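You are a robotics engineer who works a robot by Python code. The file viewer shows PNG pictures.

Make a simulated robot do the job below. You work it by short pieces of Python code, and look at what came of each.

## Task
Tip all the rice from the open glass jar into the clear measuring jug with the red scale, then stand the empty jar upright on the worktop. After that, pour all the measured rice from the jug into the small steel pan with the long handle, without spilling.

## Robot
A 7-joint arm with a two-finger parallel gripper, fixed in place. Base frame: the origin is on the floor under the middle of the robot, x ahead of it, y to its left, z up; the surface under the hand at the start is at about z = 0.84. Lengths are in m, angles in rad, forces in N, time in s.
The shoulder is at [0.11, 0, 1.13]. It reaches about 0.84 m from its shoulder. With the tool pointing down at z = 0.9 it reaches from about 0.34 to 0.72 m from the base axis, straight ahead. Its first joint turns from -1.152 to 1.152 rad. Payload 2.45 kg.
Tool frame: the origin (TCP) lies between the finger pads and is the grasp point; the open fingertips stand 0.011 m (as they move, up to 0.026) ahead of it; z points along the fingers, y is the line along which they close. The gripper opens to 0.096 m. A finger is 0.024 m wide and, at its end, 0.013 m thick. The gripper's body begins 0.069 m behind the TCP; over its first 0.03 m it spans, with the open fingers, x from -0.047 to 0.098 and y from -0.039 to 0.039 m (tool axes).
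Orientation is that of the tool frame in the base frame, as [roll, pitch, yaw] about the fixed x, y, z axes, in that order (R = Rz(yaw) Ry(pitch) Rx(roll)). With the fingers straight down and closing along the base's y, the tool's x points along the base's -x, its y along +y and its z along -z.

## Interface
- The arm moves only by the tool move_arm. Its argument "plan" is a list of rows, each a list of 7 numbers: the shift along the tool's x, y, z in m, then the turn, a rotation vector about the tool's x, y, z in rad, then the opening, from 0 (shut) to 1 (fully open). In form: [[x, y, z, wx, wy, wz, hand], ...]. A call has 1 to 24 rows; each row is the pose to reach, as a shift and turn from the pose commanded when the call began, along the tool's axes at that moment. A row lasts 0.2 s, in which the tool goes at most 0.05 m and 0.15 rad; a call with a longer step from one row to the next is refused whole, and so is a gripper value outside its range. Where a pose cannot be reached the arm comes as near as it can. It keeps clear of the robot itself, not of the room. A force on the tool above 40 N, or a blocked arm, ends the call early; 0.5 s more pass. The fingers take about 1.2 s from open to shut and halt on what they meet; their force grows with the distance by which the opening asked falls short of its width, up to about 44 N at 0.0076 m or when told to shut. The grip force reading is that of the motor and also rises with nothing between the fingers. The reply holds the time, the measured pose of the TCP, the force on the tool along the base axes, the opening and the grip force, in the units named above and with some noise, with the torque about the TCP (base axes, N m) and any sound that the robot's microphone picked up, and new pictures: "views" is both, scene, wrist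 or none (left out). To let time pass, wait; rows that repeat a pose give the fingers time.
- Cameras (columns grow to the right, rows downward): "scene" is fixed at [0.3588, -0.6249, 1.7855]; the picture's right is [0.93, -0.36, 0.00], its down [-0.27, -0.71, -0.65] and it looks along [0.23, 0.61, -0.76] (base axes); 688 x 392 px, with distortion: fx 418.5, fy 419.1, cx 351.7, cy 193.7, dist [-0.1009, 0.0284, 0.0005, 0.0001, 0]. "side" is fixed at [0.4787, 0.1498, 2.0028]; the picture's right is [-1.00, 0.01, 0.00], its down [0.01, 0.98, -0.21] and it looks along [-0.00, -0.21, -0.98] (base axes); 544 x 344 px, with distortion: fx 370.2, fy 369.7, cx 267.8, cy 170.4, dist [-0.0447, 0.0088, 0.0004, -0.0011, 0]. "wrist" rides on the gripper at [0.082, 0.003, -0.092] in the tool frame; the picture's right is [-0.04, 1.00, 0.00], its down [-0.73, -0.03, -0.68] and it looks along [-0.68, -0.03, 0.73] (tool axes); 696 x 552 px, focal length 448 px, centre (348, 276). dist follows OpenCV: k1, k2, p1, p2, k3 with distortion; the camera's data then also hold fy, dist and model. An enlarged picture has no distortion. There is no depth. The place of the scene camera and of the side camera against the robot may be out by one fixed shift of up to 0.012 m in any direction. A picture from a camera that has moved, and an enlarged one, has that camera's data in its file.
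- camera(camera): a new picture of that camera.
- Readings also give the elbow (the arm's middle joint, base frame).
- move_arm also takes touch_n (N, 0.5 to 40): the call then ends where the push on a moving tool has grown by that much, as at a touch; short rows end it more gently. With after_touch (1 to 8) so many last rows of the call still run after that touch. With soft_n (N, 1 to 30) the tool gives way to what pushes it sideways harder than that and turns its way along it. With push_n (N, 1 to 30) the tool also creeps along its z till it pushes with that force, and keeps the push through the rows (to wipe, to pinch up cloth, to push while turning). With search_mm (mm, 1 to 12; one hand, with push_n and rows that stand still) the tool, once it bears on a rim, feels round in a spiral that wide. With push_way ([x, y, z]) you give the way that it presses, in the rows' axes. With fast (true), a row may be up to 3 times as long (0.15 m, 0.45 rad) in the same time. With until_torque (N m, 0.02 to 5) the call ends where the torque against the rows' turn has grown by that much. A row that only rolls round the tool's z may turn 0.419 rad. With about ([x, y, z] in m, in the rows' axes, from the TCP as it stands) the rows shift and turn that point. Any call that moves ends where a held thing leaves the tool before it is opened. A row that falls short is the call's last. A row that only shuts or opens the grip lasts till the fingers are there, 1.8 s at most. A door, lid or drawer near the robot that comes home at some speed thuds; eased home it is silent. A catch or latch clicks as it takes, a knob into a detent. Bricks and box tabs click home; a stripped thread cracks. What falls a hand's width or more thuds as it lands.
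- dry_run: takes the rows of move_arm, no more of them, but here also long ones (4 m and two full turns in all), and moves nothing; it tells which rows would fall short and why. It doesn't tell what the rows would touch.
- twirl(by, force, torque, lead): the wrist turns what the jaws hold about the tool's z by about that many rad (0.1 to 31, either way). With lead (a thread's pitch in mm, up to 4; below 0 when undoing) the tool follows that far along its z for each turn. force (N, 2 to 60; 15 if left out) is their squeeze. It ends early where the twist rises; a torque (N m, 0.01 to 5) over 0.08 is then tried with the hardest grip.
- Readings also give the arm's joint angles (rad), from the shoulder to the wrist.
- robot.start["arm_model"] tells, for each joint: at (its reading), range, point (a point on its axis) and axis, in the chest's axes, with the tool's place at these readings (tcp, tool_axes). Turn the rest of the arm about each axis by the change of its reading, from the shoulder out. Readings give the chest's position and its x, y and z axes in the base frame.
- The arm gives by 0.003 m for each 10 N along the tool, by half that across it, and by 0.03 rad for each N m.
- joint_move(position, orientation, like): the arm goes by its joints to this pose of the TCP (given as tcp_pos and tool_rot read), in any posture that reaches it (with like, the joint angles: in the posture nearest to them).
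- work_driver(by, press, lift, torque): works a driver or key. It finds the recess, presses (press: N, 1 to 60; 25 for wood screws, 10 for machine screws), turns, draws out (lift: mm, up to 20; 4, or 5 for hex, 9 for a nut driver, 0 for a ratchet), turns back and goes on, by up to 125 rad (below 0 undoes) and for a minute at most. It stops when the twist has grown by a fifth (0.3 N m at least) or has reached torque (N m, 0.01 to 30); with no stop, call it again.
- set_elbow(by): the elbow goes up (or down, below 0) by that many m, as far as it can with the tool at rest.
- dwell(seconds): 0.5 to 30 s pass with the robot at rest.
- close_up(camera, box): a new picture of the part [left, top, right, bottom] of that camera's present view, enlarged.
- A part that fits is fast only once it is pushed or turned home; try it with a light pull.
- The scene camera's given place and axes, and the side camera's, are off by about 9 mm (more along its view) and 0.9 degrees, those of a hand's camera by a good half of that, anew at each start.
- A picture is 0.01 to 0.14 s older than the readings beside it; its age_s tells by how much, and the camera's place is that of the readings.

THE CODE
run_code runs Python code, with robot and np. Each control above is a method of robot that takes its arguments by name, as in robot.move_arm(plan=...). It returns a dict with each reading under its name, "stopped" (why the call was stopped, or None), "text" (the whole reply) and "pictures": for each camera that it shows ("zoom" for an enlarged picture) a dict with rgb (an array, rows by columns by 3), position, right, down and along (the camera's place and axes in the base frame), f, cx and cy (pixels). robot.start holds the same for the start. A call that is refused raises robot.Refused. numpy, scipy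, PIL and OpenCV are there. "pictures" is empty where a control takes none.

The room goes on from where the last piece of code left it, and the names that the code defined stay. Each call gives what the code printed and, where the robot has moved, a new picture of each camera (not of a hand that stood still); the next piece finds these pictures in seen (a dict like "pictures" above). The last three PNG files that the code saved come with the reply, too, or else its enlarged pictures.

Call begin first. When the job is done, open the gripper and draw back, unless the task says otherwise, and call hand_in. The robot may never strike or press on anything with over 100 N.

Request:
begin()

```text
The code runs in /workdir/runs/start0.
clock: 0.0
tcp_pos: [0.4294, -0.0757, 1.3122]
tool_rot: [-3.141, -0.001, -3.141]
ft_force: [0.0, 0.2, 0.4]
ft_torque: [-0.01, 0.03, 0.0]
finger_gap: 0.096
finger_force: 0.1
joint angles: [0.209, 0.035, -0.03, 1.37, 0.002, 1.737, -0.239]
elbow: [0.1484, -0.0109, 1.451]
chest position: [0.1097, -0.0007, 1.13]
chest axes: [[1.0, 0.0004, 0.0], [-0.0004, 1.0, 0.0], [0.0, 0.0, 1.0]]
at 0 s; pictures: scene, wrist, side
```

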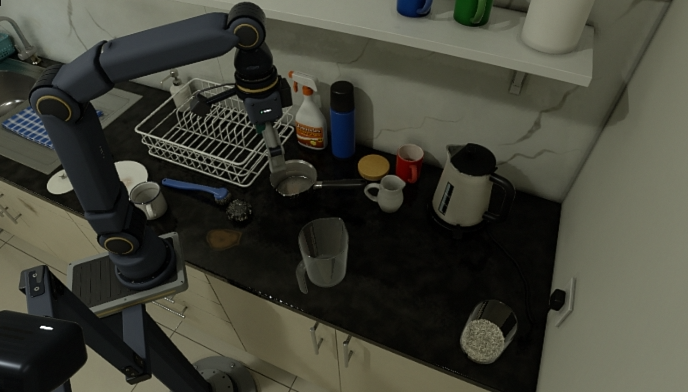

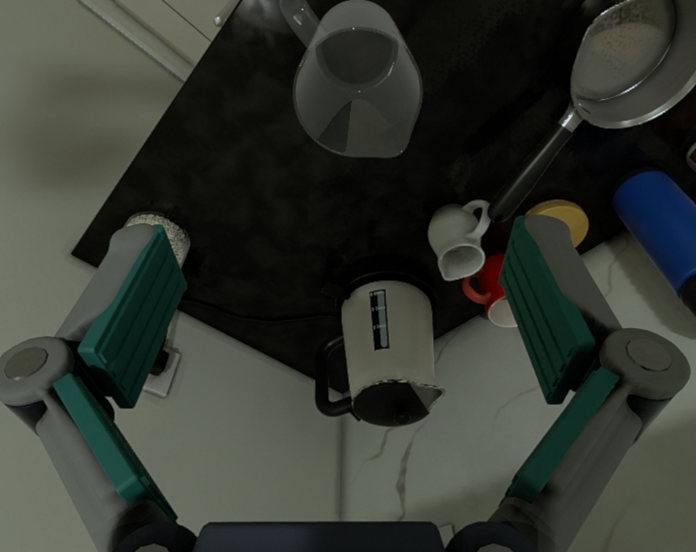

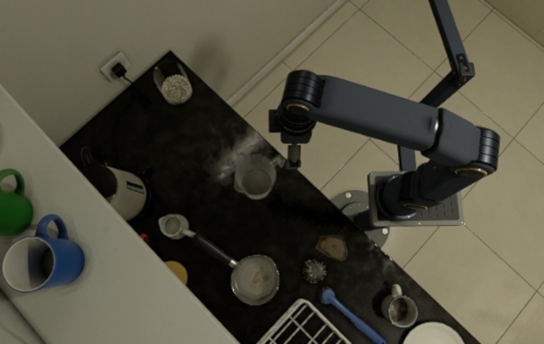

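```python
import json
print({k:v for k,v in robot.start.items() if k not in('pictures',)})
for k,p in robot.start['pictures'].items():
    print(k,{a:(b if a!='rgb' else b.shape) for a,b in p.items()})
r=robot.close_up(camera='scene',box=[430,270,560,380])
r=robot.close_up(camera='scene',box=[260,200,390,310])
r=robot.close_up(camera='scene',box=[250,130,430,230])
```

```text
{'stopped': None, 'text': 'clock: 0.0\ntcp_pos: [0.4294, -0.0757, 1.3122]\ntool_rot: [-3.141, -0.001, -3.141]\nft_force: [0.0, 0.2, 0.4]\nft_torque: [-0.01, 0.03, 0.0]\nfinger_gap: 0.096\nfinger_force: 0.1\njoint angles: [0.209, 0.035, -0.03, 1.37, 0.002, 1.737, -0.239]\nelbow: [0.1484, -0.0109, 1.451]\nchest position: [0.1097, -0.0007, 1.13]\nchest axes: [[1.0, 0.0004, 0.0], [-0.0004, 1.0, 0.0], [0.0, 0.0, 1.0]]', 'clock': 0.0, 'tcp_pos': [0.4294, -0.0757, 1.3122], 'tool_rot': [-3.141, -0.001, -3.141], 'ft_force': [0.0, 0.2, 0.4], 'ft_torque': [-0.01, 0.03, 0.0], 'finger_gap': 0.096, 'finger_force': 0.1, 'joint angles': [0.209, 0.035, -0.03, 1.37, 0.002, 1.737, -0.239], 'elbow': [0.1484, -0.0109, 1.451], 'chest position': [0.1097, -0.0007, 1.13], 'chest axes': [[1.0, 0.0004, 0.0], [-0.0004, 1.0, 0.0], [0.0, 0.0, 1.0]], 'arm_model': {'at': [0.20996, 0.03508, -0.02915, 1.37078, 0.00105, 1.73573, -0.23928], 'range': [[-1.11701, 1.11701], [-1.46608, 2.05949], [-2.56563, 2.56563], [0.03491, 2.56563], [-2.86234, 2.86234], [-2.00713, 2.00713], [-3.00197, 3.00197]], 'point': [[0.0, 0.0, -0.116], [0.0, 0.0, 0.0], [0.0033, -0.0007, 0.0967], [0.0381, -0.0089, 0.3212], [0.1249, -0.0301, 0.3643], [0.3189, -0.0773, 0.3975], [0.3189, -0.0773, 0.3325]], 'axis': [[0.0, 0.0, -1.0], [0.2084, 0.978, 0.0], [0.0344, -0.0073, 0.9994], [0.2367, 0.9716, -0.001], [0.9584, -0.2334, 0.1641], [0.2366, 0.9716, 0.0], [-0.0001,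 0.0, -1.0]], 'slides': [False, False, False, False, False, False, False], 'tcp': [0.3188, -0.0773, 0.1809], 'tool_axes': [[-1.0, -0.0004, 0.0001], [-0.0004, 1.0, 0.0], [-0.0001, 0.0, -1.0]]}}
scene {'position': array([ 0.3588, -0.6249,  1.7855]), 'right': array([ 0.9345, -0.356 ,  0.    ]), 'down': array([-0.2692, -0.7068, -0.6542]), 'along': array([ 0.2329,  0.6113, -0.7563]), 'f': 418.5, 'cx': 351.7, 'cy': 193.7, 'fy': 419.1, 'dist': array([-1.009e-01,  2.840e-02,  5.000e-04,  1.000e-04,  0.000e+00]), 'model': 'radial', 'age_s': 0.1, 'rgb': (392, 688, 3)}
wrist {'position': array([ 0.3468, -0.0754,  1.4029]), 'right': array([4.080e-02, 9.991e-01, 4.000e-04]), 'down': array([ 0.7336, -0.0303,  0.6789]), 'along': array([ 0.6784, -0.0274, -0.7342]), 'f': 447.6, 'cx': 348.0, 'cy': 276.0, 'age_s': 0.018, 'rgb': (552, 696, 3)}
side {'position': array([0.4787, 0.1498, 2.0028]), 'right': array([-1.    ,  0.0075,  0.    ]), 'down': array([ 0.0074,  0.9782, -0.2074]), 'along': array([-0.0016, -0.2074, -0.9783]), 'f': 370.2, 'cx': 267.8, 'cy': 170.4, 'fy': 369.7, 'dist': array([-0.0447,  0.0088,  0.0004, -0.0011,  0.    ]), 'model': 'radial', 'age_s': 0.067, 'rgb': (344, 544, 3)}
at 0 s; pictures: 002_zoom.png, 003_zoom.png, 004_zoom.png
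```

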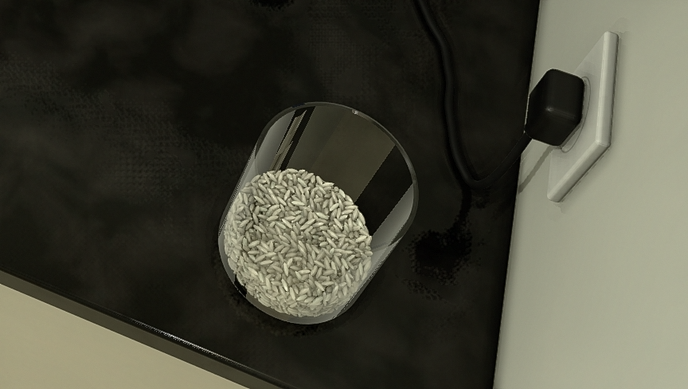

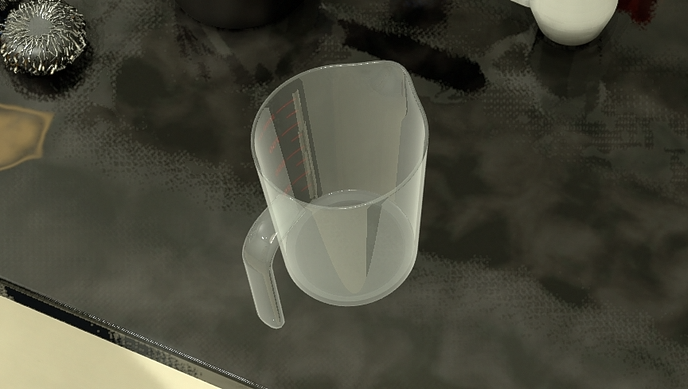

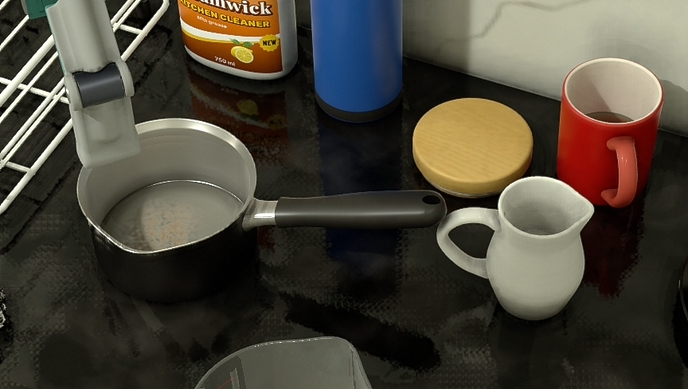

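```python
import cv2
from PIL import Image
from scipy.spatial.transform import Rotation as Rot
Z={}
def zoom(cam,box,name=None):
    r=robot.close_up(camera=cam,box=box)
    p=r['pictures']['zoom']
    if name: Z[name]=p
    print(name,{a:(np.round(b,4).tolist() if a!='rgb' else b.shape) for a,b in p.items() if a not in('model',)})
    return p
zoom('side',[130,40,220,120],'sd_jar')
zoom('side',[210,130,310,215],'sd_jug')
zoom('side',[160,210,300,320],'sd_pan')
```

```text
sd_jar {'position': [0.4787, 0.1498, 2.0028], 'right': [-1.0, 0.0075, 0.0], 'down': [0.0074, 0.9782, -0.2074], 'along': [-0.0016, -0.2074, -0.9783], 'f': 1568.6, 'cx': 668.3, 'cy': 559.6, 'age_s': 0.067, 'rgb': (346, 544, 3)}
sd_jug {'position': [0.4787, 0.1498, 2.0028], 'right': [-1.0, 0.0075, 0.0], 'down': [0.0074, 0.9782, -0.2074], 'along': [-0.0016, -0.2074, -0.9783], 'f': 1501.4, 'cx': 303.4, 'cy': 164.1, 'age_s': 0.067, 'rgb': (346, 544, 3)}
sd_pan {'position': [0.4787, 0.1498, 2.0028], 'right': [-1.0, 0.0075, 0.0], 'down': [0.0074, 0.9782, -0.2074], 'along': [-0.0016, -0.2074, -0.9783], 'f': 1147.4, 'cx': 390.1, 'cy': -123.2, 'age_s': 0.067, 'rgb': (346, 544, 3)}
at 0 s; pictures: 005_zoom.png, 006_zoom.png, 007_zoom.png
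```

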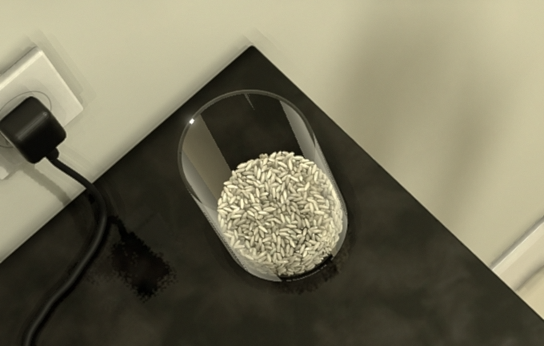

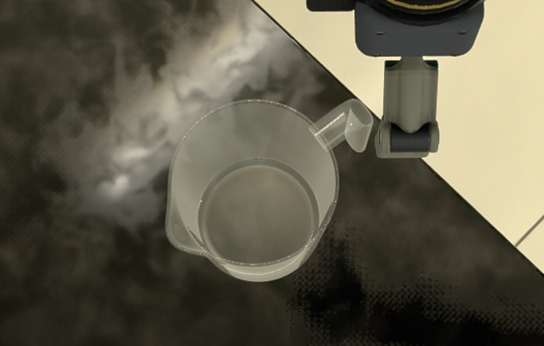

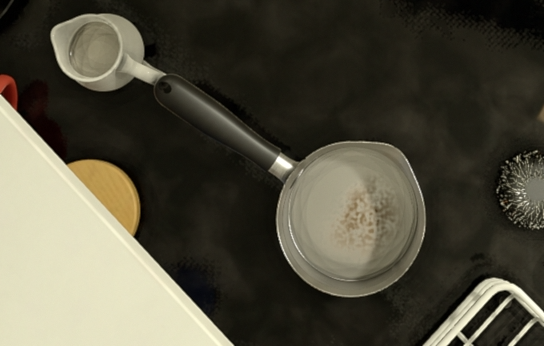

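```python
def ray(p,u,v):
    fy=p.get('fy',p['f'])
    if 'dist' in p and p['dist'] is not None:
        K=np.array([[p['f'],0,p['cx']],[0,fy,p['cy']],[0,0,1]])
        x,y=cv2.undistortPoints(np.array([[[u,v]]],float),K,np.array(p['dist'],float))[0,0]
    else:
        x,y=(u-p['cx'])/p['f'],(v-p['cy'])/fy
    d=np.array(p['along'])+x*np.array(p['right'])+y*np.array(p['down'])
    return np.array(p['position']),d/np.linalg.norm(d)
def onz(p,u,v,z):
    o,d=ray(p,u,v); return o+d*(z-o[2])/d[2]
def proj(p,X):
    X=np.atleast_2d(X)-np.array(p['position'])
    c=np.stack([X@p['right'],X@p['down'],X@p['along']],1)
    fy=p.get('fy',p['f'])
    K=np.array([[p['f'],0,p['cx']],[0,fy,p['cy']],[0,0,1]])
    dist=np.array(p['dist'],float) if 'dist' in p else np.zeros(5)
    return cv2.projectPoints(c,np.zeros(3),np.zeros(3),K,dist)[0][:,0]
def tri(*obs):
    A=np.zeros((3,3));b=np.zeros(3);L=[]
    for p,u,v in obs:
        o,d=ray(p,u,v);M=np.eye(3)-np.outer(d,d);A+=M;b+=M@o;L.append((M,o))
    X=np.linalg.solve(A,b)
    return X,[round(float(np.linalg.norm(M@(X-o))),4) for M,o in L]
np.set_printoptions(precision=4,suppress=True)
zoom('scene',[430,270,560,380],'sc_jar');zoom('scene',[260,200,390,310],'sc_jug');zoom('scene',[250,130,430,230],'sc_pan')
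S=robot.start['pictures']
print('jar rim',tri((Z['sc_jar'],335,184),(Z['sd_jar'],248,163)))
print('jug spout',tri((Z['sc_jug'],397,63),(Z['sd_jug'],171,241),(S['wrist'],400,155)))
print('jug centre rim',tri((Z['sc_jug'],339,138),(Z['sd_jug'],255,183),(S['wrist'],358,97)))
print('jug bottom',tri((Z['sc_jug'],352,248),(Z['sd_jug'],259,220),(S['wrist'],357,48)))
print('pan spout',tri((Z['sc_pan'],125,252),(Z['sd_pan'],399,149)))
print('pan rim',tri((Z['sc_pan'],167,184),(Z['sd_pan'],351,221)))
print('pan handle hole',tri((Z['sc_pan'],430,200),(Z['sd_pan'],166,87)))
for uv in [(252,45),(0,265),(544,322)]: print(onz(Z['sd_jar'],*uv,0.84))
```

```text
sc_jar {'position': [0.3588, -0.6249, 1.7855], 'right': [0.9345, -0.356, 0.0], 'down': [-0.2692, -0.7068, -0.6542], 'along': [0.2329, 0.6113, -0.7563], 'f': 1385.9, 'cx': -146.5, 'cy': -253.9, 'age_s': 0.1, 'rgb': (389, 688, 3)}
sc_jug {'position': [0.3588, -0.6249, 1.7855], 'right': [0.9345, -0.356, 0.0], 'down': [-0.2692, -0.7068, -0.6542], 'along': [0.2329, 0.6113, -0.7563], 'f': 1461.6, 'cx': 438.7, 'cy': -21.9, 'age_s': 0.1, 'rgb': (389, 688, 3)}
sc_pan {'position': [0.3588, -0.6249, 1.7855], 'right': [0.9345, -0.356, 0.0], 'down': [-0.2692, -0.7068, -0.6542], 'along': [0.2329, 0.6113, -0.7563], 'f': 1588.1, 'cx': 389.0, 'cy': 246.7, 'age_s': 0.1, 'rgb': (389, 688, 3)}
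jar rim (array([ 0.7878, -0.3862,  0.9149]), [0.0017, 0.0017])
jug spout (array([ 0.5675, -0.023 ,  0.9652]), [0.0115, 0.0075, 0.0114])
jug centre rim (array([ 0.509 , -0.0654,  0.9573]), [0.0103, 0.0073, 0.0107])
jug bottom (array([ 0.5102, -0.0641,  0.8043]), [0.0085, 0.0064, 0.0089])
pan spout (array([0.4607, 0.1782, 0.8723]), [0.0097, 0.0097])
pan rim (array([0.5091, 0.2449, 0.8624]), [0.0077, 0.0077])
pan handle hole (array([0.6825, 0.1191, 0.905 ]), [0.0069, 0.0069])
[ 0.8126 -0.5276  0.84  ]
[ 1.0024 -0.3383  0.84  ]
[ 0.5727 -0.2876  0.84  ]
at 0 s; pictures: 008_zoom.png, 009_zoom.png, 010_zoom.png
```

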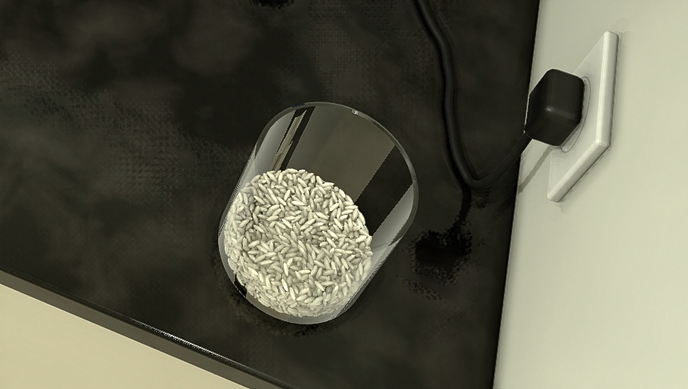

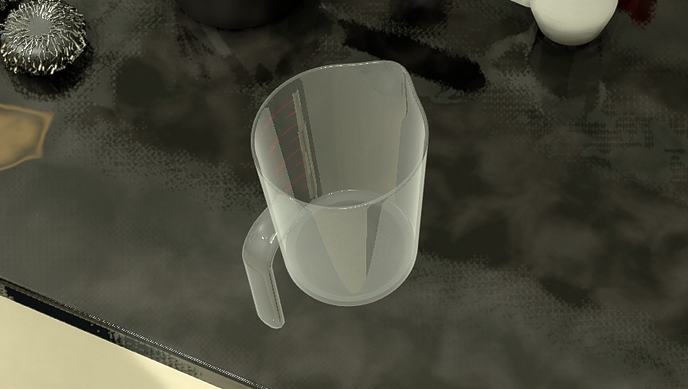

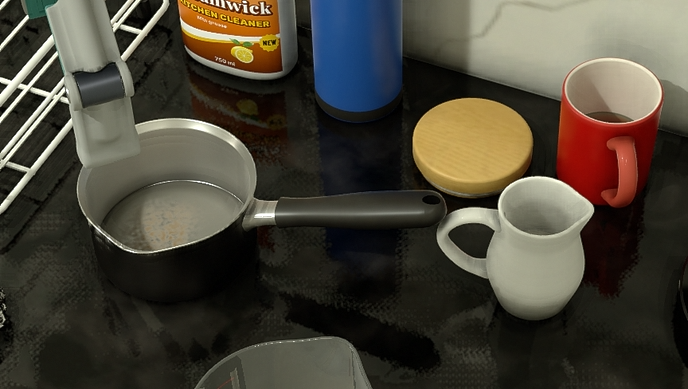

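```python
AM=robot.start['arm_model']
CH=np.array([0.11,0,1.13])
q_at=np.array(AM['at']);QR=np.array(AM['range']);JP=np.array(AM['point']);JA=np.array(AM['axis']);JA/=np.linalg.norm(JA,axis=1)[:,None]
T0p=np.array(AM['tcp']);T0R=np.array(AM['tool_axes']).T
def fk(q,full=False):
    R=np.eye(3);t=np.zeros(3);pts=[];axs=[]
    for i in range(7):
        pts.append(R@JP[i]+t+CH);axs.append(R@JA[i])
        Ri=Rot.from_rotvec(JA[i]*(q[i]-q_at[i])).as_matrix()
        t=t+R@(JP[i]-Ri@JP[i]);R=R@Ri
    p=R@T0p+t+CH;RR=R@T0R
    return (p,RR,np.array(pts),np.array(axs)) if full else (p,RR)
def ik(p,R,q0,it=150,qref=None):
    q=np.array(q0,float)
    for k in range(it):
        pp,RR,pts,axs=fk(q,True)
        e=np.r_[p-pp,0.3*Rot.from_matrix(R@RR.T).as_rotvec()]
        if np.linalg.norm(e)<1e-4:break
        J=np.vstack([np.cross(axs,pp-pts).T,0.3*axs.T])
        act=np.ones(7,bool)
        for _ in range(3):
            Ja=J*act
            dq=Ja.T@np.linalg.solve(Ja@Ja.T+2e-4*np.eye(6),e)
            bad=((q<=QR[:,0]+0.03)&(dq<0))|((q>=QR[:,1]-0.03)&(dq>0))
            if not (bad&act).any():break
            act&=~bad
        m=np.abs(dq).max()
        if m>0.25:dq*=0.25/m
        q=np.clip(q+dq,QR[:,0]+0.03,QR[:,1]-0.03)
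    return q,np.linalg.norm(e)
print(fk(np.zeros(7),True))
print(fk(np.array(robot.start['joint angles'])))
def rpy2R(r): return Rot.from_euler('xyz',r).as_matrix()
def R2rpy(R): return Rot.from_matrix(R).as_euler('xyz')
def toolR(az,dip,roll=0):
    # az: heading of tool z (deg); dip: deg below horizontal; roll=0 -> camera (tool +x) on top/far side ; roll=180 -> start-like
    a,d=np.radians([az,dip])
    z=np.array([np.cos(a)*np.cos(d),np.sin(a)*np.cos(d),-np.sin(d)])
    x=np.array([np.cos(a)*np.sin(d),np.sin(a)*np.sin(d),np.cos(d)])
    R=np.stack([x,np.cross(z,x),z],1)
    return R@Rot.from_euler('z',roll,degrees=True).as_matrix()
print(toolR(0,90,180))
# shelf
print('shelf corner', tri((S['scene'],590,72),(S['side'],0,85)))
for z in (1.3,1.35,1.4,1.45):
    print(z,onz(S['scene'],590,72,z),onz(S['scene'],280,12,z),onz(S['side'],0,85,z),onz(S['side'],240,344,z))
print('blue mug',tri((S['scene'],413,8),(S['side'],62,262)))
print('kettle',tri((S['scene'],448,147),(S['side'],112,196),(S['wrist'],442,392)))
```

```text
(array([ 0.1101, -0.0001,  1.9666]), array([[ 1.    , -0.0001,  0.0001],
       [ 0.0001,  1.    , -0.0001],
       [-0.0001,  0.0001,  1.    ]]), array([[ 0.11  ,  0.    ,  1.014 ],
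       [ 0.11  ,  0.    ,  1.13  ],
       [ 0.11  ,  0.    ,  1.2268],
       [ 0.1378,  0.    ,  1.4524],
       [ 0.11  , -0.0001,  1.5476],
       [ 0.11  , -0.    ,  1.75  ],
       [ 0.11  , -0.    ,  1.815 ]]), array([[ 0.    ,  0.    , -1.    ],
       [-0.    ,  1.    ,  0.    ],
       [ 0.0001,  0.    ,  1.    ],
       [-0.0001,  1.    ,  0.    ],
       [ 0.0001, -0.0001,  1.    ],
       [-0.0001,  1.    ,  0.0001],
       [ 0.0001, -0.0001,  1.    ]]))
(array([ 0.4287, -0.077 ,  1.3112]), array([[-1.    , -0.0004, -0.0003],
       [-0.0004,  1.    ,  0.001 ],
       [ 0.0003,  0.001 , -1.    ]]))
[[-1. -0.  0.]
 [-0.  1.  0.]
 [-0. -0. -1.]]
shelf corner (array([ 0.9991, -0.1635,  1.3619]), [0.0107, 0.0107])
1.3 [ 1.1136 -0.091   1.3   ] [0.5551 0.4029 1.3   ] [ 1.0352 -0.1862  1.3   ] [0.5293 0.3166 1.3   ]
1.35 [ 1.0359 -0.146   1.35  ] [0.5349 0.2971 1.35  ] [ 0.9956 -0.1623  1.35  ] [0.5257 0.3048 1.35  ]
1.4 [ 0.9581 -0.2009  1.4   ] [0.5147 0.1912 1.4   ] [ 0.9561 -0.1384  1.4   ] [0.5221 0.2929 1.4   ]
1.45 [ 0.8804 -0.2559  1.45  ] [0.4945 0.0854 1.45  ] [ 0.9165 -0.1145  1.45  ] [0.5185 0.281  1.45  ]
blue mug (array([0.8159, 0.1725, 1.3706]), [0.0079, 0.0079])
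kettle (array([0.8713, 0.0214, 1.067 ]), [0.0069, 0.0076, 0.0079])
at 0 s; pictures: none, as the robot has not moved
```

```python
ST={'p':np.array(robot.start['tcp_pos']),'R':rpy2R(robot.start['tool_rot']),'g':1.0,'q':np.array(robot.start['joint angles'])}
def upd(r,cmd=None):
    ST['mp']=np.array(r['tcp_pos']);ST['mR']=rpy2R(r['tool_rot']);ST['q']=np.array(r['joint angles']);ST['r']=r
    if cmd is None: ST['p']=ST['mp'].copy();ST['R']=ST['mR'].copy()
    else: ST['p'],ST['R']=cmd
def brief(r):
    print('t',r['clock'],'pos',r['tcp_pos'],'rot',r['tool_rot'],'F',r['ft_force'],'T',r['ft_torque'],'gap',r['finger_gap'],'ff',r['finger_force'],'q',r['joint angles'],'stop',r['stopped'])
    for l in r['text'].split('\n'):
        if not l.startswith(('clock','tcp_pos','tool_rot','ft_force','ft_torque','finger_','joint angles','elbow','chest')): print('   >',l)
def rows_of(poses,g=None,p0=None,R0=None):
    p0=ST['p'] if p0 is None else p0;R0=ST['R'] if R0 is None else R0
    out=[]
    for i,(p,R) in enumerate(poses):
        gg=ST['g'] if g is None else (g[i] if hasattr(g,'__len__') else g)
        out.append([*map(float,R0.T@(p-p0)),*map(float,Rot.from_matrix(R0.T@R).as_rotvec()),float(gg)])
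    return out
def interp(p0,R0,p1,R1,ds=0.03,da=0.1,smooth=True):
    rv=Rot.from_matrix(R0.T@R1).as_rotvec()
    n=max(np.linalg.norm(p1-p0)/ds,np.linalg.norm(rv)/da)
    n=max(1,int(np.ceil(n*(1.5 if smooth else 1))))
    out=[]
    for i in range(1,n+1):
        s=i/n
        if smooth: s=3*s*s-2*s**3
        out.append((p0+s*(p1-p0),R0@Rot.from_rotvec(rv*s).as_matrix()))
    return out
def run(poses,g=None,verbose=True,**kw):
    r=None
    for i in range(0,len(poses),24):
        ch=poses[i:i+24]
        r=robot.move_arm(plan=rows_of(ch,g),views='none',**kw)
        if g is not None: ST['g']=g
        err=np.linalg.norm(np.array(r['tcp_pos'])-ch[-1][0]); ea=np.linalg.norm(Rot.from_matrix(rpy2R(r['tool_rot']).T@ch[-1][1]).as_rotvec())
        if r['stopped'] or err>0.006 or ea>0.04:
            upd(r);print('!! off',round(err,4),round(ea,3));brief(r);return False
        upd(r,ch[-1])
    if verbose: brief(r)
    return True
def goto(p,R=None,ds=0.03,da=0.1,g=None,**kw):
    R=ST['R'] if R is None else R
    return run(interp(ST['p'],ST['R'],np.array(p,float),R,ds,da),g=g,**kw)
def dry(poses):
    r=robot.dry_run(plan=rows_of(poses));print(r['text']);return r
W=[]
def snap(name=None,cam='wrist',save=True):
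    r=robot.camera(camera=cam);p=r['pictures'][cam];p['tp']=ST['mp'].copy();p['tR']=ST['mR'].copy()
    if cam=='wrist':W.append(p)
    if name:
        Z[name]=p
        if save: Image.fromarray(p['rgb']).save(name+'.png')
    return p
upd(robot.dwell(seconds=0.5))
snap('w0',save=False)
dry([(np.array([0.56,-0.27,1.12]),toolR(-30,90,180))])
goto([0.56,-0.27,1.12],toolR(-30,90,180))
snap('w1')
```

```text
every row is in reach
t 4.0 pos [0.5594, -0.2708, 1.1194] rot [3.141, -0.002, 2.616] F [-0.7, 0.3, 0.3] T [0.0, -0.02, 0.03] gap 0.096 ff 0.0 q [0.449, 0.7, -0.185, 1.051, 0.12, 1.401, -0.086] stop None
   > joints allow a turn about the tool's z of: [3.316, -3.142]
at 4 s; pictures: scene, wrist, side, w1.png
```

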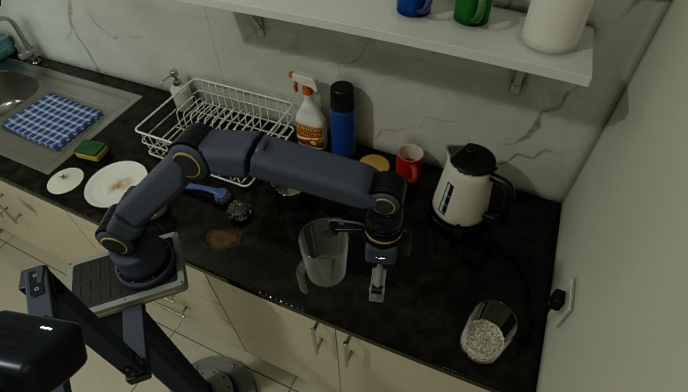

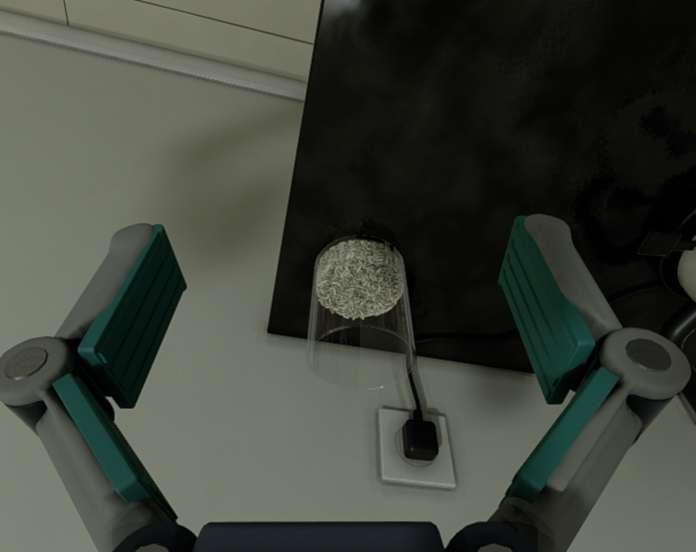

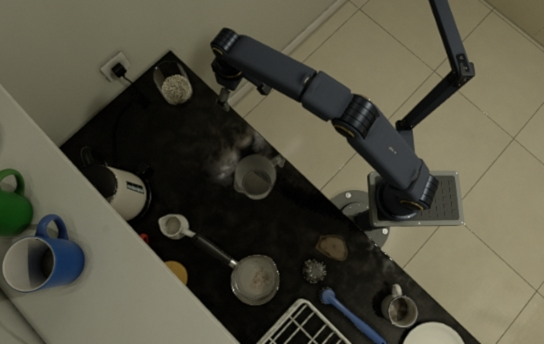

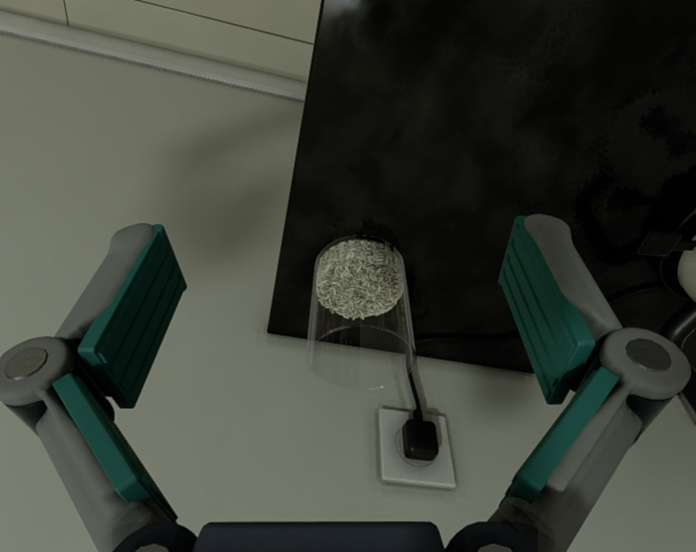

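```python
def wz(box,name,cam='wrist',save=True,gam=0.7):
    r=robot.close_up(camera=cam,box=[int(b) for b in box]);p=r['pictures']['zoom'];p['tp']=ST['mp'].copy();p['tR']=ST['mR'].copy();p['cam']=cam;Z[name]=p
    if save: Image.fromarray((255*(p['rgb']/255.)**gam).astype(np.uint8)).save(name+'.png')
    return p
def wzat(X,half,name,cam='wrist',**kw):
    p=robot.camera(camera=cam)['pictures'][cam]
    u,v=proj(p,X)[0];d=(np.array(X)-p['position'])@p['along'];h=half*p['f']/d
    H,Wd=p['rgb'].shape[:2]
    return wz([max(0,u-h),max(0,v-h),min(Wd,u+h),min(H,v+h)],name,cam,**kw)
wz([270,215,460,405],'j1')
goto([0.60,-0.15,1.06],toolR(-50,90,180));snap('w2',save=False)
wzat([0.78,-0.38,0.89],0.085,'j2')
goto([0.52,-0.40,1.02],toolR(0,90,180));snap('w3',save=False)
wzat([0.78,-0.38,0.89],0.085,'j3')
```

```text
t 5.8 pos [0.5997, -0.1502, 1.059] rot [3.141, -0.002, 2.267] F [-0.2, 0.0, -0.5] T [-0.01, -0.03, 0.02] gap 0.096 ff 0.1 q [0.162, 0.698, -0.232, 1.269, 0.159, 1.194, 0.475] stop None
   > joints allow a turn about the tool's z of: [2.967, -4.014]
t 8.9 pos [0.5199, -0.4019, 1.0195] rot [3.138, 0.004, 3.137] F [-1.0, 1.2, 0.1] T [0.03, -0.01, -0.03] gap 0.096 ff 0.1 q [0.754, 0.962, -0.056, 0.892, 0.052, 1.29, -0.796] stop None
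   > joints allow a turn about the tool's z of: [4.014, -2.443]
at 9 s; pictures: scene, wrist, side, j1.png, j2.png, j3.png
```

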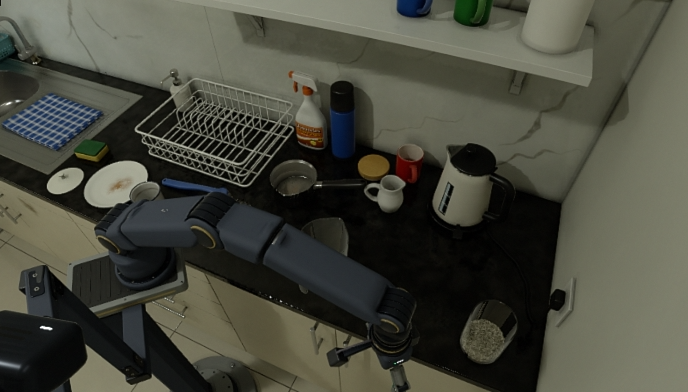

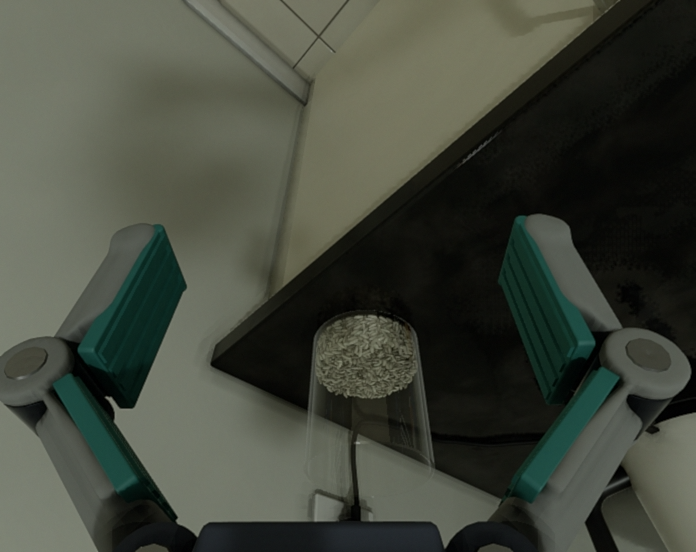

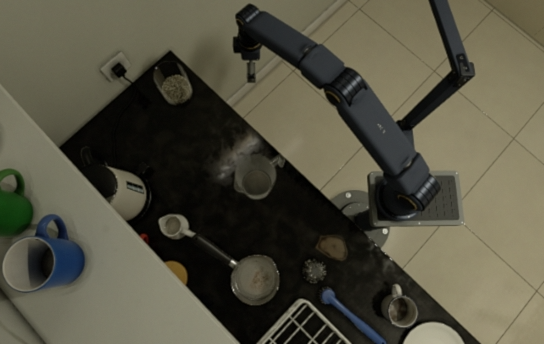

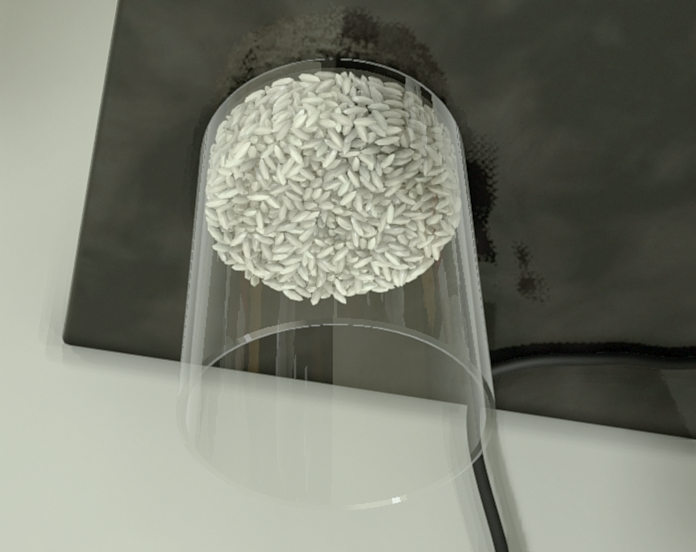

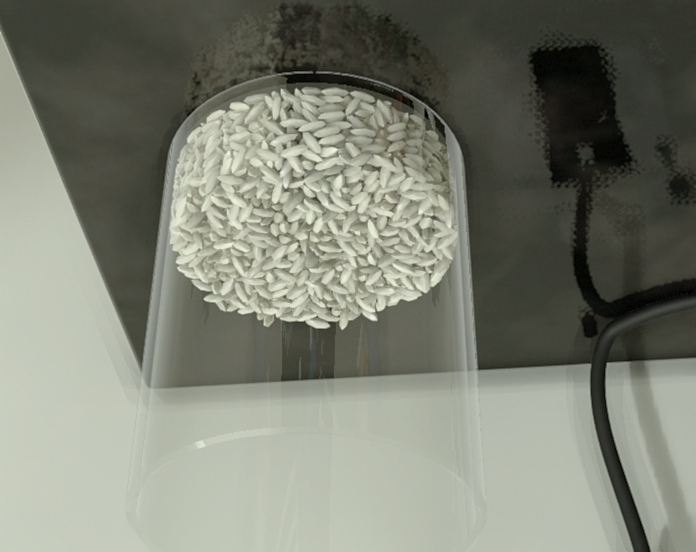

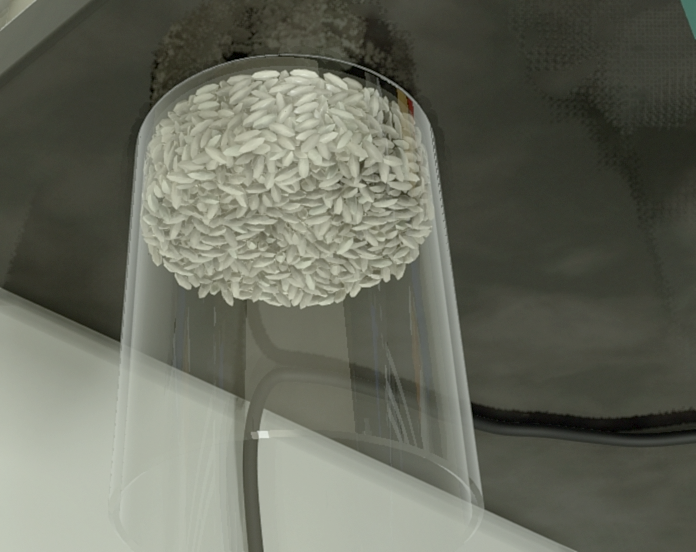

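```python
from scipy.optimize import least_squares
def circ_res(p,uv,c,r,z):
    th=np.linspace(0,2*np.pi,1500)
    P=proj(p,np.stack([c[0]+r*np.cos(th),c[1]+r*np.sin(th),np.full_like(th,z)],1))
    d=np.linalg.norm(P-np.array(uv),axis=1);i=d.argmin()
    t=P[(i+1)%1500]-P[i-1];t/=np.linalg.norm(t)+1e-9
    e=np.array(uv)-P[i]
    return (t[0]*e[1]-t[1]*e[0])/p['f']*np.linalg.norm(np.array([c[0],c[1],z])-p['position'])
def sil_res(p,uv,c,r):
    o,d=ray(p,*uv);n=np.array([-d[1],d[0]]);n/=np.linalg.norm(n)
    return abs((np.array(c)-o[:2])@n)-r
sil={'j1':[(202,150),(179,400),(465,150),(496,400)],'j2':[(166,170),(126,510),(465,170),(486,510)],'j3':[(134,160),(109,510),(440,150),(484,510)]}
bot={'j1':[(335,59),(240,88),(430,90)],'j2':[(315,72),(210,101),(420,103)],'j3':[(290,55),(180,86),(400,86)]}
rim={'j1':[(335,323),(335,508),(396,502),(230,347),(440,350)],'j2':[(300,428),(200,442),(420,450)],'j3':[(290,431),(260,431),(400,447)]}
def res(x):
    c=x[:2];r=x[2];out=[]
    for k in sil:
        out+=[sil_res(Z[k],uv,c,r) for uv in sil[k]]
        out+=[circ_res(Z[k],uv,c,r-0.001,x[3]) for uv in bot[k]]
        out+=[circ_res(Z[k],uv,c,r,x[4]) for uv in rim[k]]
    return np.array(out)
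s=least_squares(res,[0.78,-0.38,0.045,0.84,0.95],diff_step=1e-3);print(s.x,np.round(s.fun*1000,1))
print('corner',tri((Z['w1'],267,333),(Z['w3'],212,364)))
```

```text
[ 0.7789 -0.3973  0.0499  0.8389  0.9631] [-0.6  0.   1.9  0.5  0.9  0.7  1.9 -0.6 -2.3 -1.7  0.1 -2.   0.9  1.2
  0.6 -1.2  1.9  1.6  1.   2.3  3.   1.1  1.4  1.6  0.1 -2.6 -3.  -2.
 -2.4 -2.  -1.2 -3.9]
corner (array([ 0.8112, -0.5562,  0.8351]), [0.0007, 0.0007])
at 9 s; pictures: none, as the robot has not moved
```

```python
goto([0.50,-0.33,1.12],toolR(20,90,180),verbose=False)
goto([0.46,-0.28,1.12],toolR(70,90,180),verbose=False);snap('w4',save=False)
wzat([0.50,-0.07,0.92],0.12,'g4')
goto([0.36,-0.17,1.12],toolR(36,90,180),verbose=False);snap('w5',save=False)
wzat([0.49,-0.08,0.92],0.12,'g5')
goto([0.38,0.04,1.14],toolR(-45,90,180),verbose=False);snap('w6',save=False)
wzat([0.49,-0.08,0.92],0.12,'g6')
```

```text
at 21 s; pictures: scene, wrist, side, g4.png, g5.png, g6.png
```

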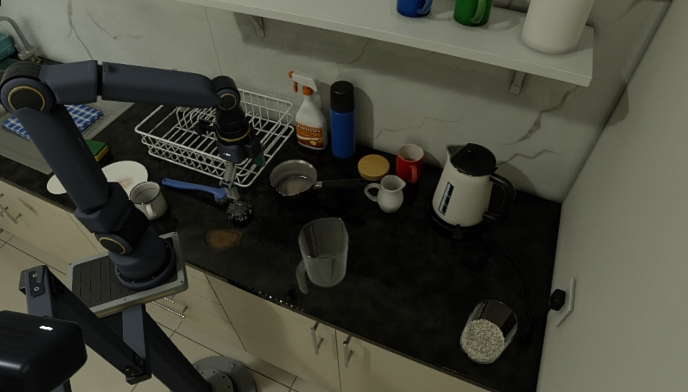

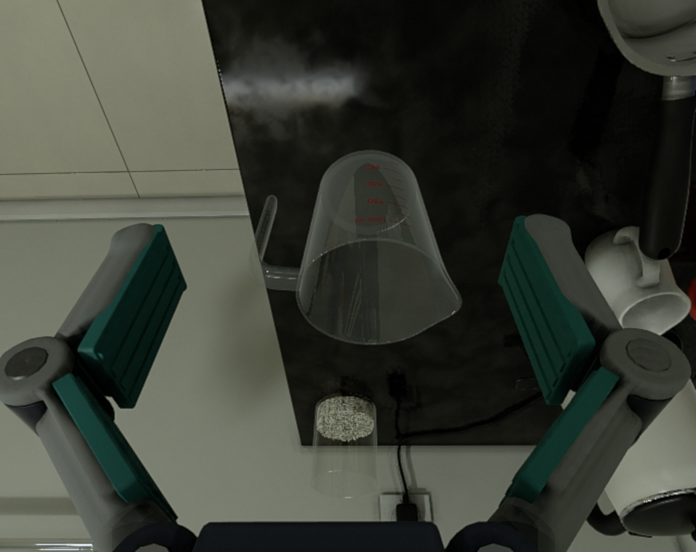

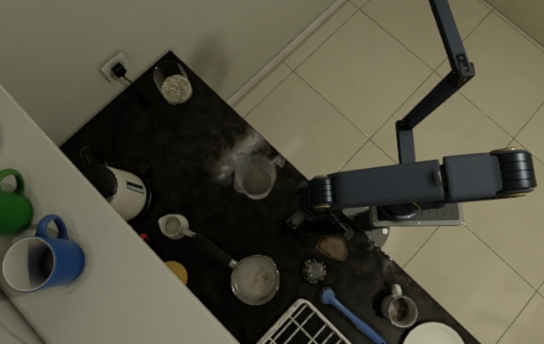

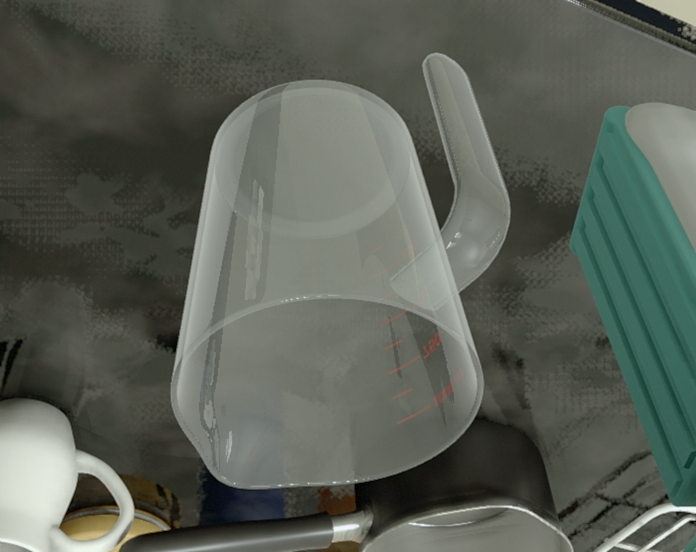

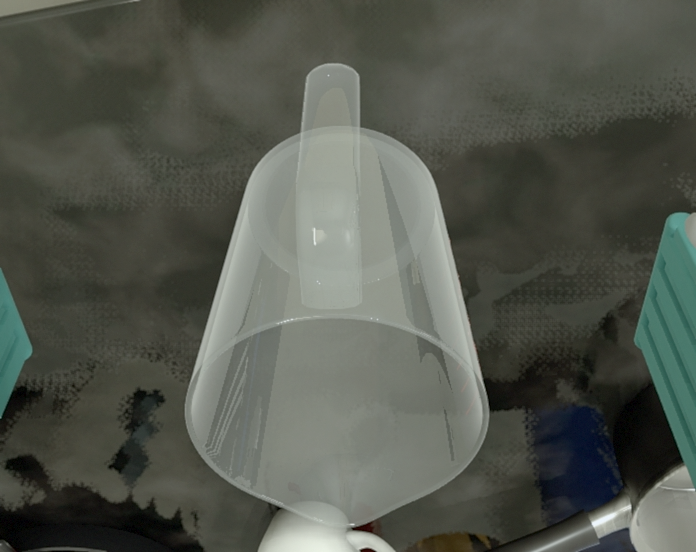

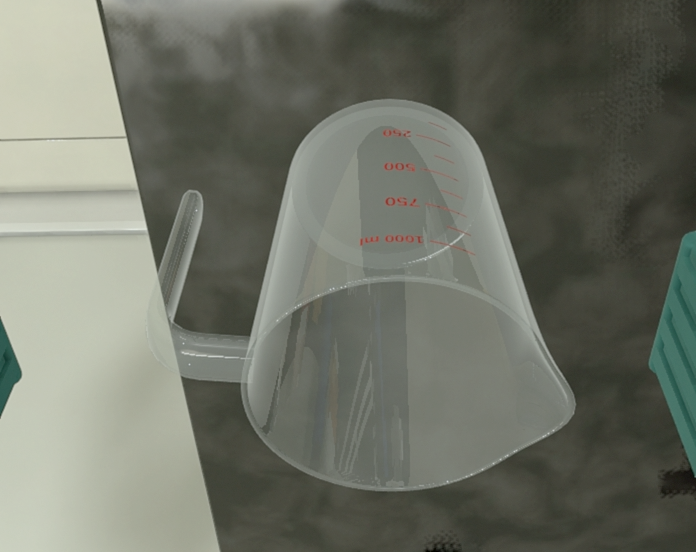

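```python
goto([0.38,0.12,1.14],toolR(45,90,180),verbose=False);snap('w7')
wzat([0.51,0.24,0.88],0.10,'p7',save=False)
goto([0.52,0.03,1.14],toolR(95,90,180),verbose=False);snap('w8')
wzat([0.51,0.24,0.88],0.10,'p8',save=False)
goto([0.36,0.22,1.16],toolR(0,90,180),verbose=False);snap('w9')
wzat([0.51,0.24,0.88],0.10,'p9',save=False)
```

```text
at 35 s; pictures: scene, wrist, side, w7.png, w8.png, w9.png
```

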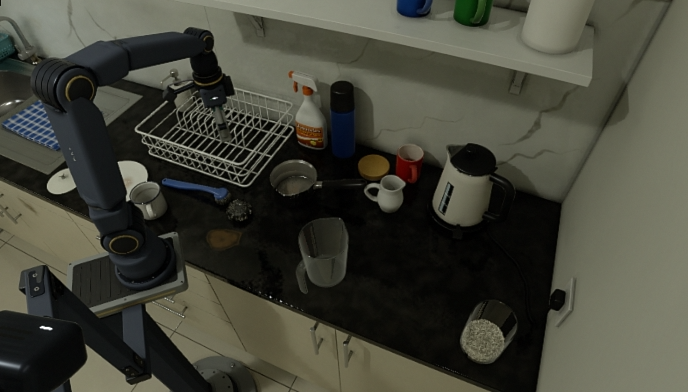

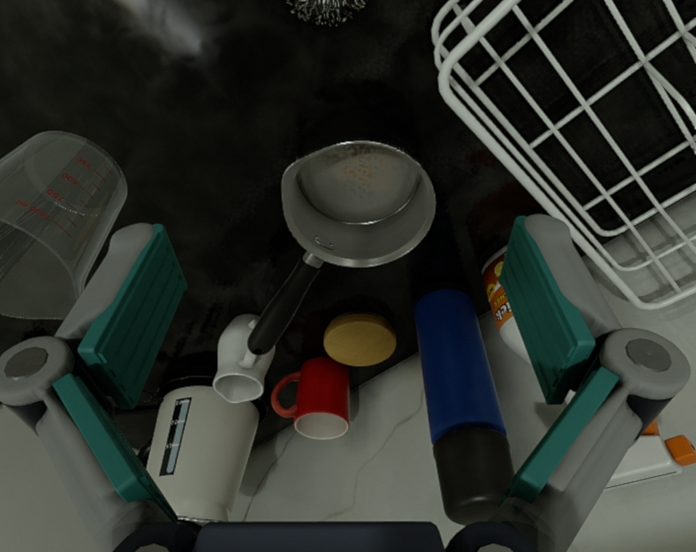

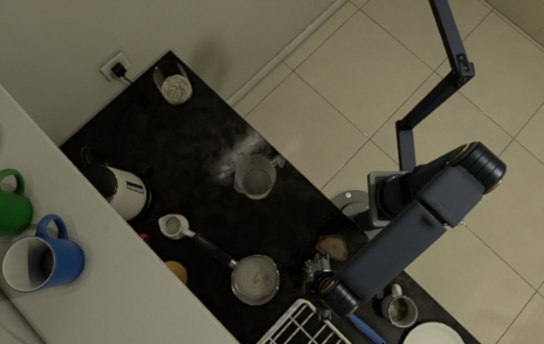

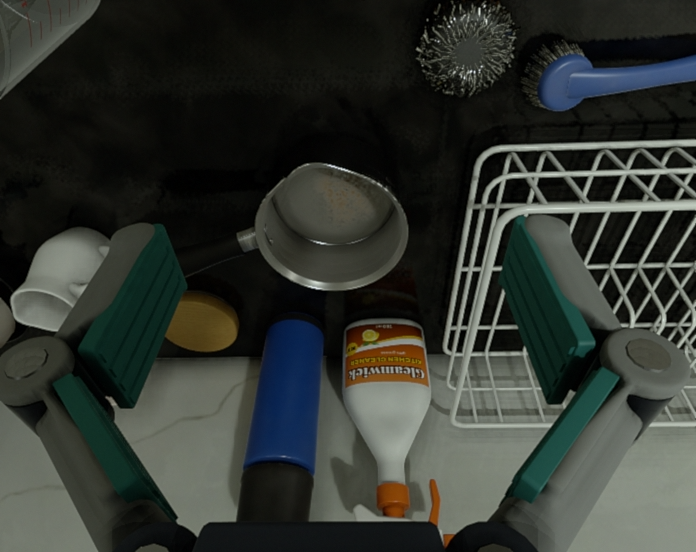

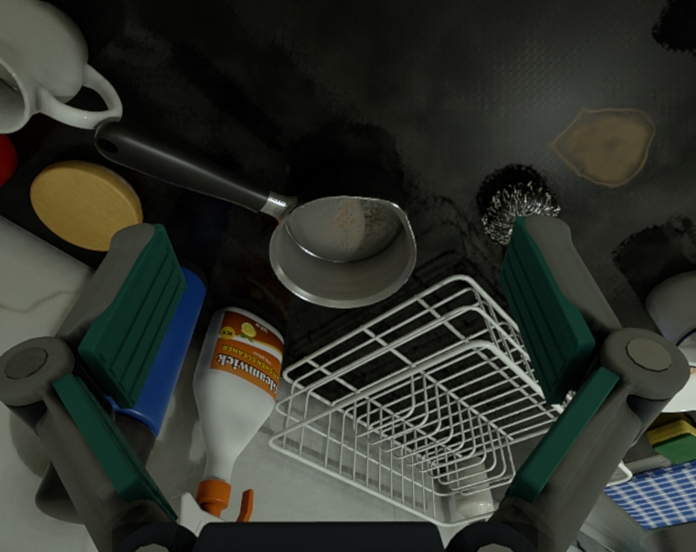

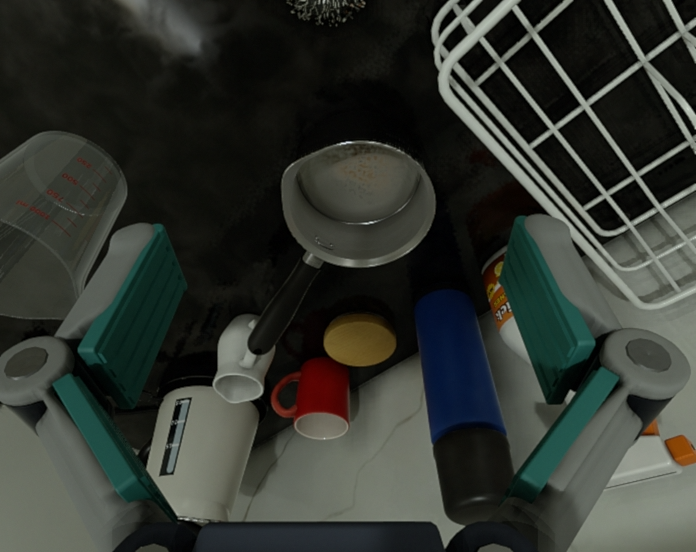

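```python
for k in('p7','p8','p9'): Image.fromarray((255*(Z[k]['rgb']/255.)**0.7).astype(np.uint8)).save(k+'.png')
# camera in tool frame
def cam_in_tool(p):
    Rc=np.stack([p['right'],p['down'],p['along']],1)
    return p['tR'].T@(p['position']-p['tp']),p['tR'].T@Rc
for k in ['w0','w1','w2','w3','w4','w5','w6','w7','w8','w9']:
    t,R=cam_in_tool(Z[k]);print(k,t,Rot.from_matrix(R).as_rotvec())
```

```text
w0 [ 0.0826  0.0004 -0.0907] [-0.5757 -0.5989  1.5305]
w1 [ 0.081   0.0017 -0.0922] [-0.5723 -0.5965  1.5266]
w2 [ 0.0818  0.0023 -0.0916] [-0.5748 -0.5995  1.5267]
w3 [ 0.0813  0.0013 -0.0918] [-0.5741 -0.5989  1.5288]
w4 [ 0.0826  0.0033 -0.0936] [-0.5766 -0.597   1.5283]
w5 [ 0.0813  0.0032 -0.092 ] [-0.5768 -0.5981  1.5268]
w6 [ 0.0809  0.0033 -0.092 ] [-0.5731 -0.5988  1.5276]
w7 [ 0.082   0.0023 -0.0923] [-0.5746 -0.5994  1.5284]
w8 [ 0.0839  0.0024 -0.0927] [-0.5733 -0.5988  1.5279]
w9 [ 0.0825  0.004  -0.0922] [-0.5723 -0.5998  1.5292]
at 35 s; pictures: p7.png, p8.png, p9.png
```

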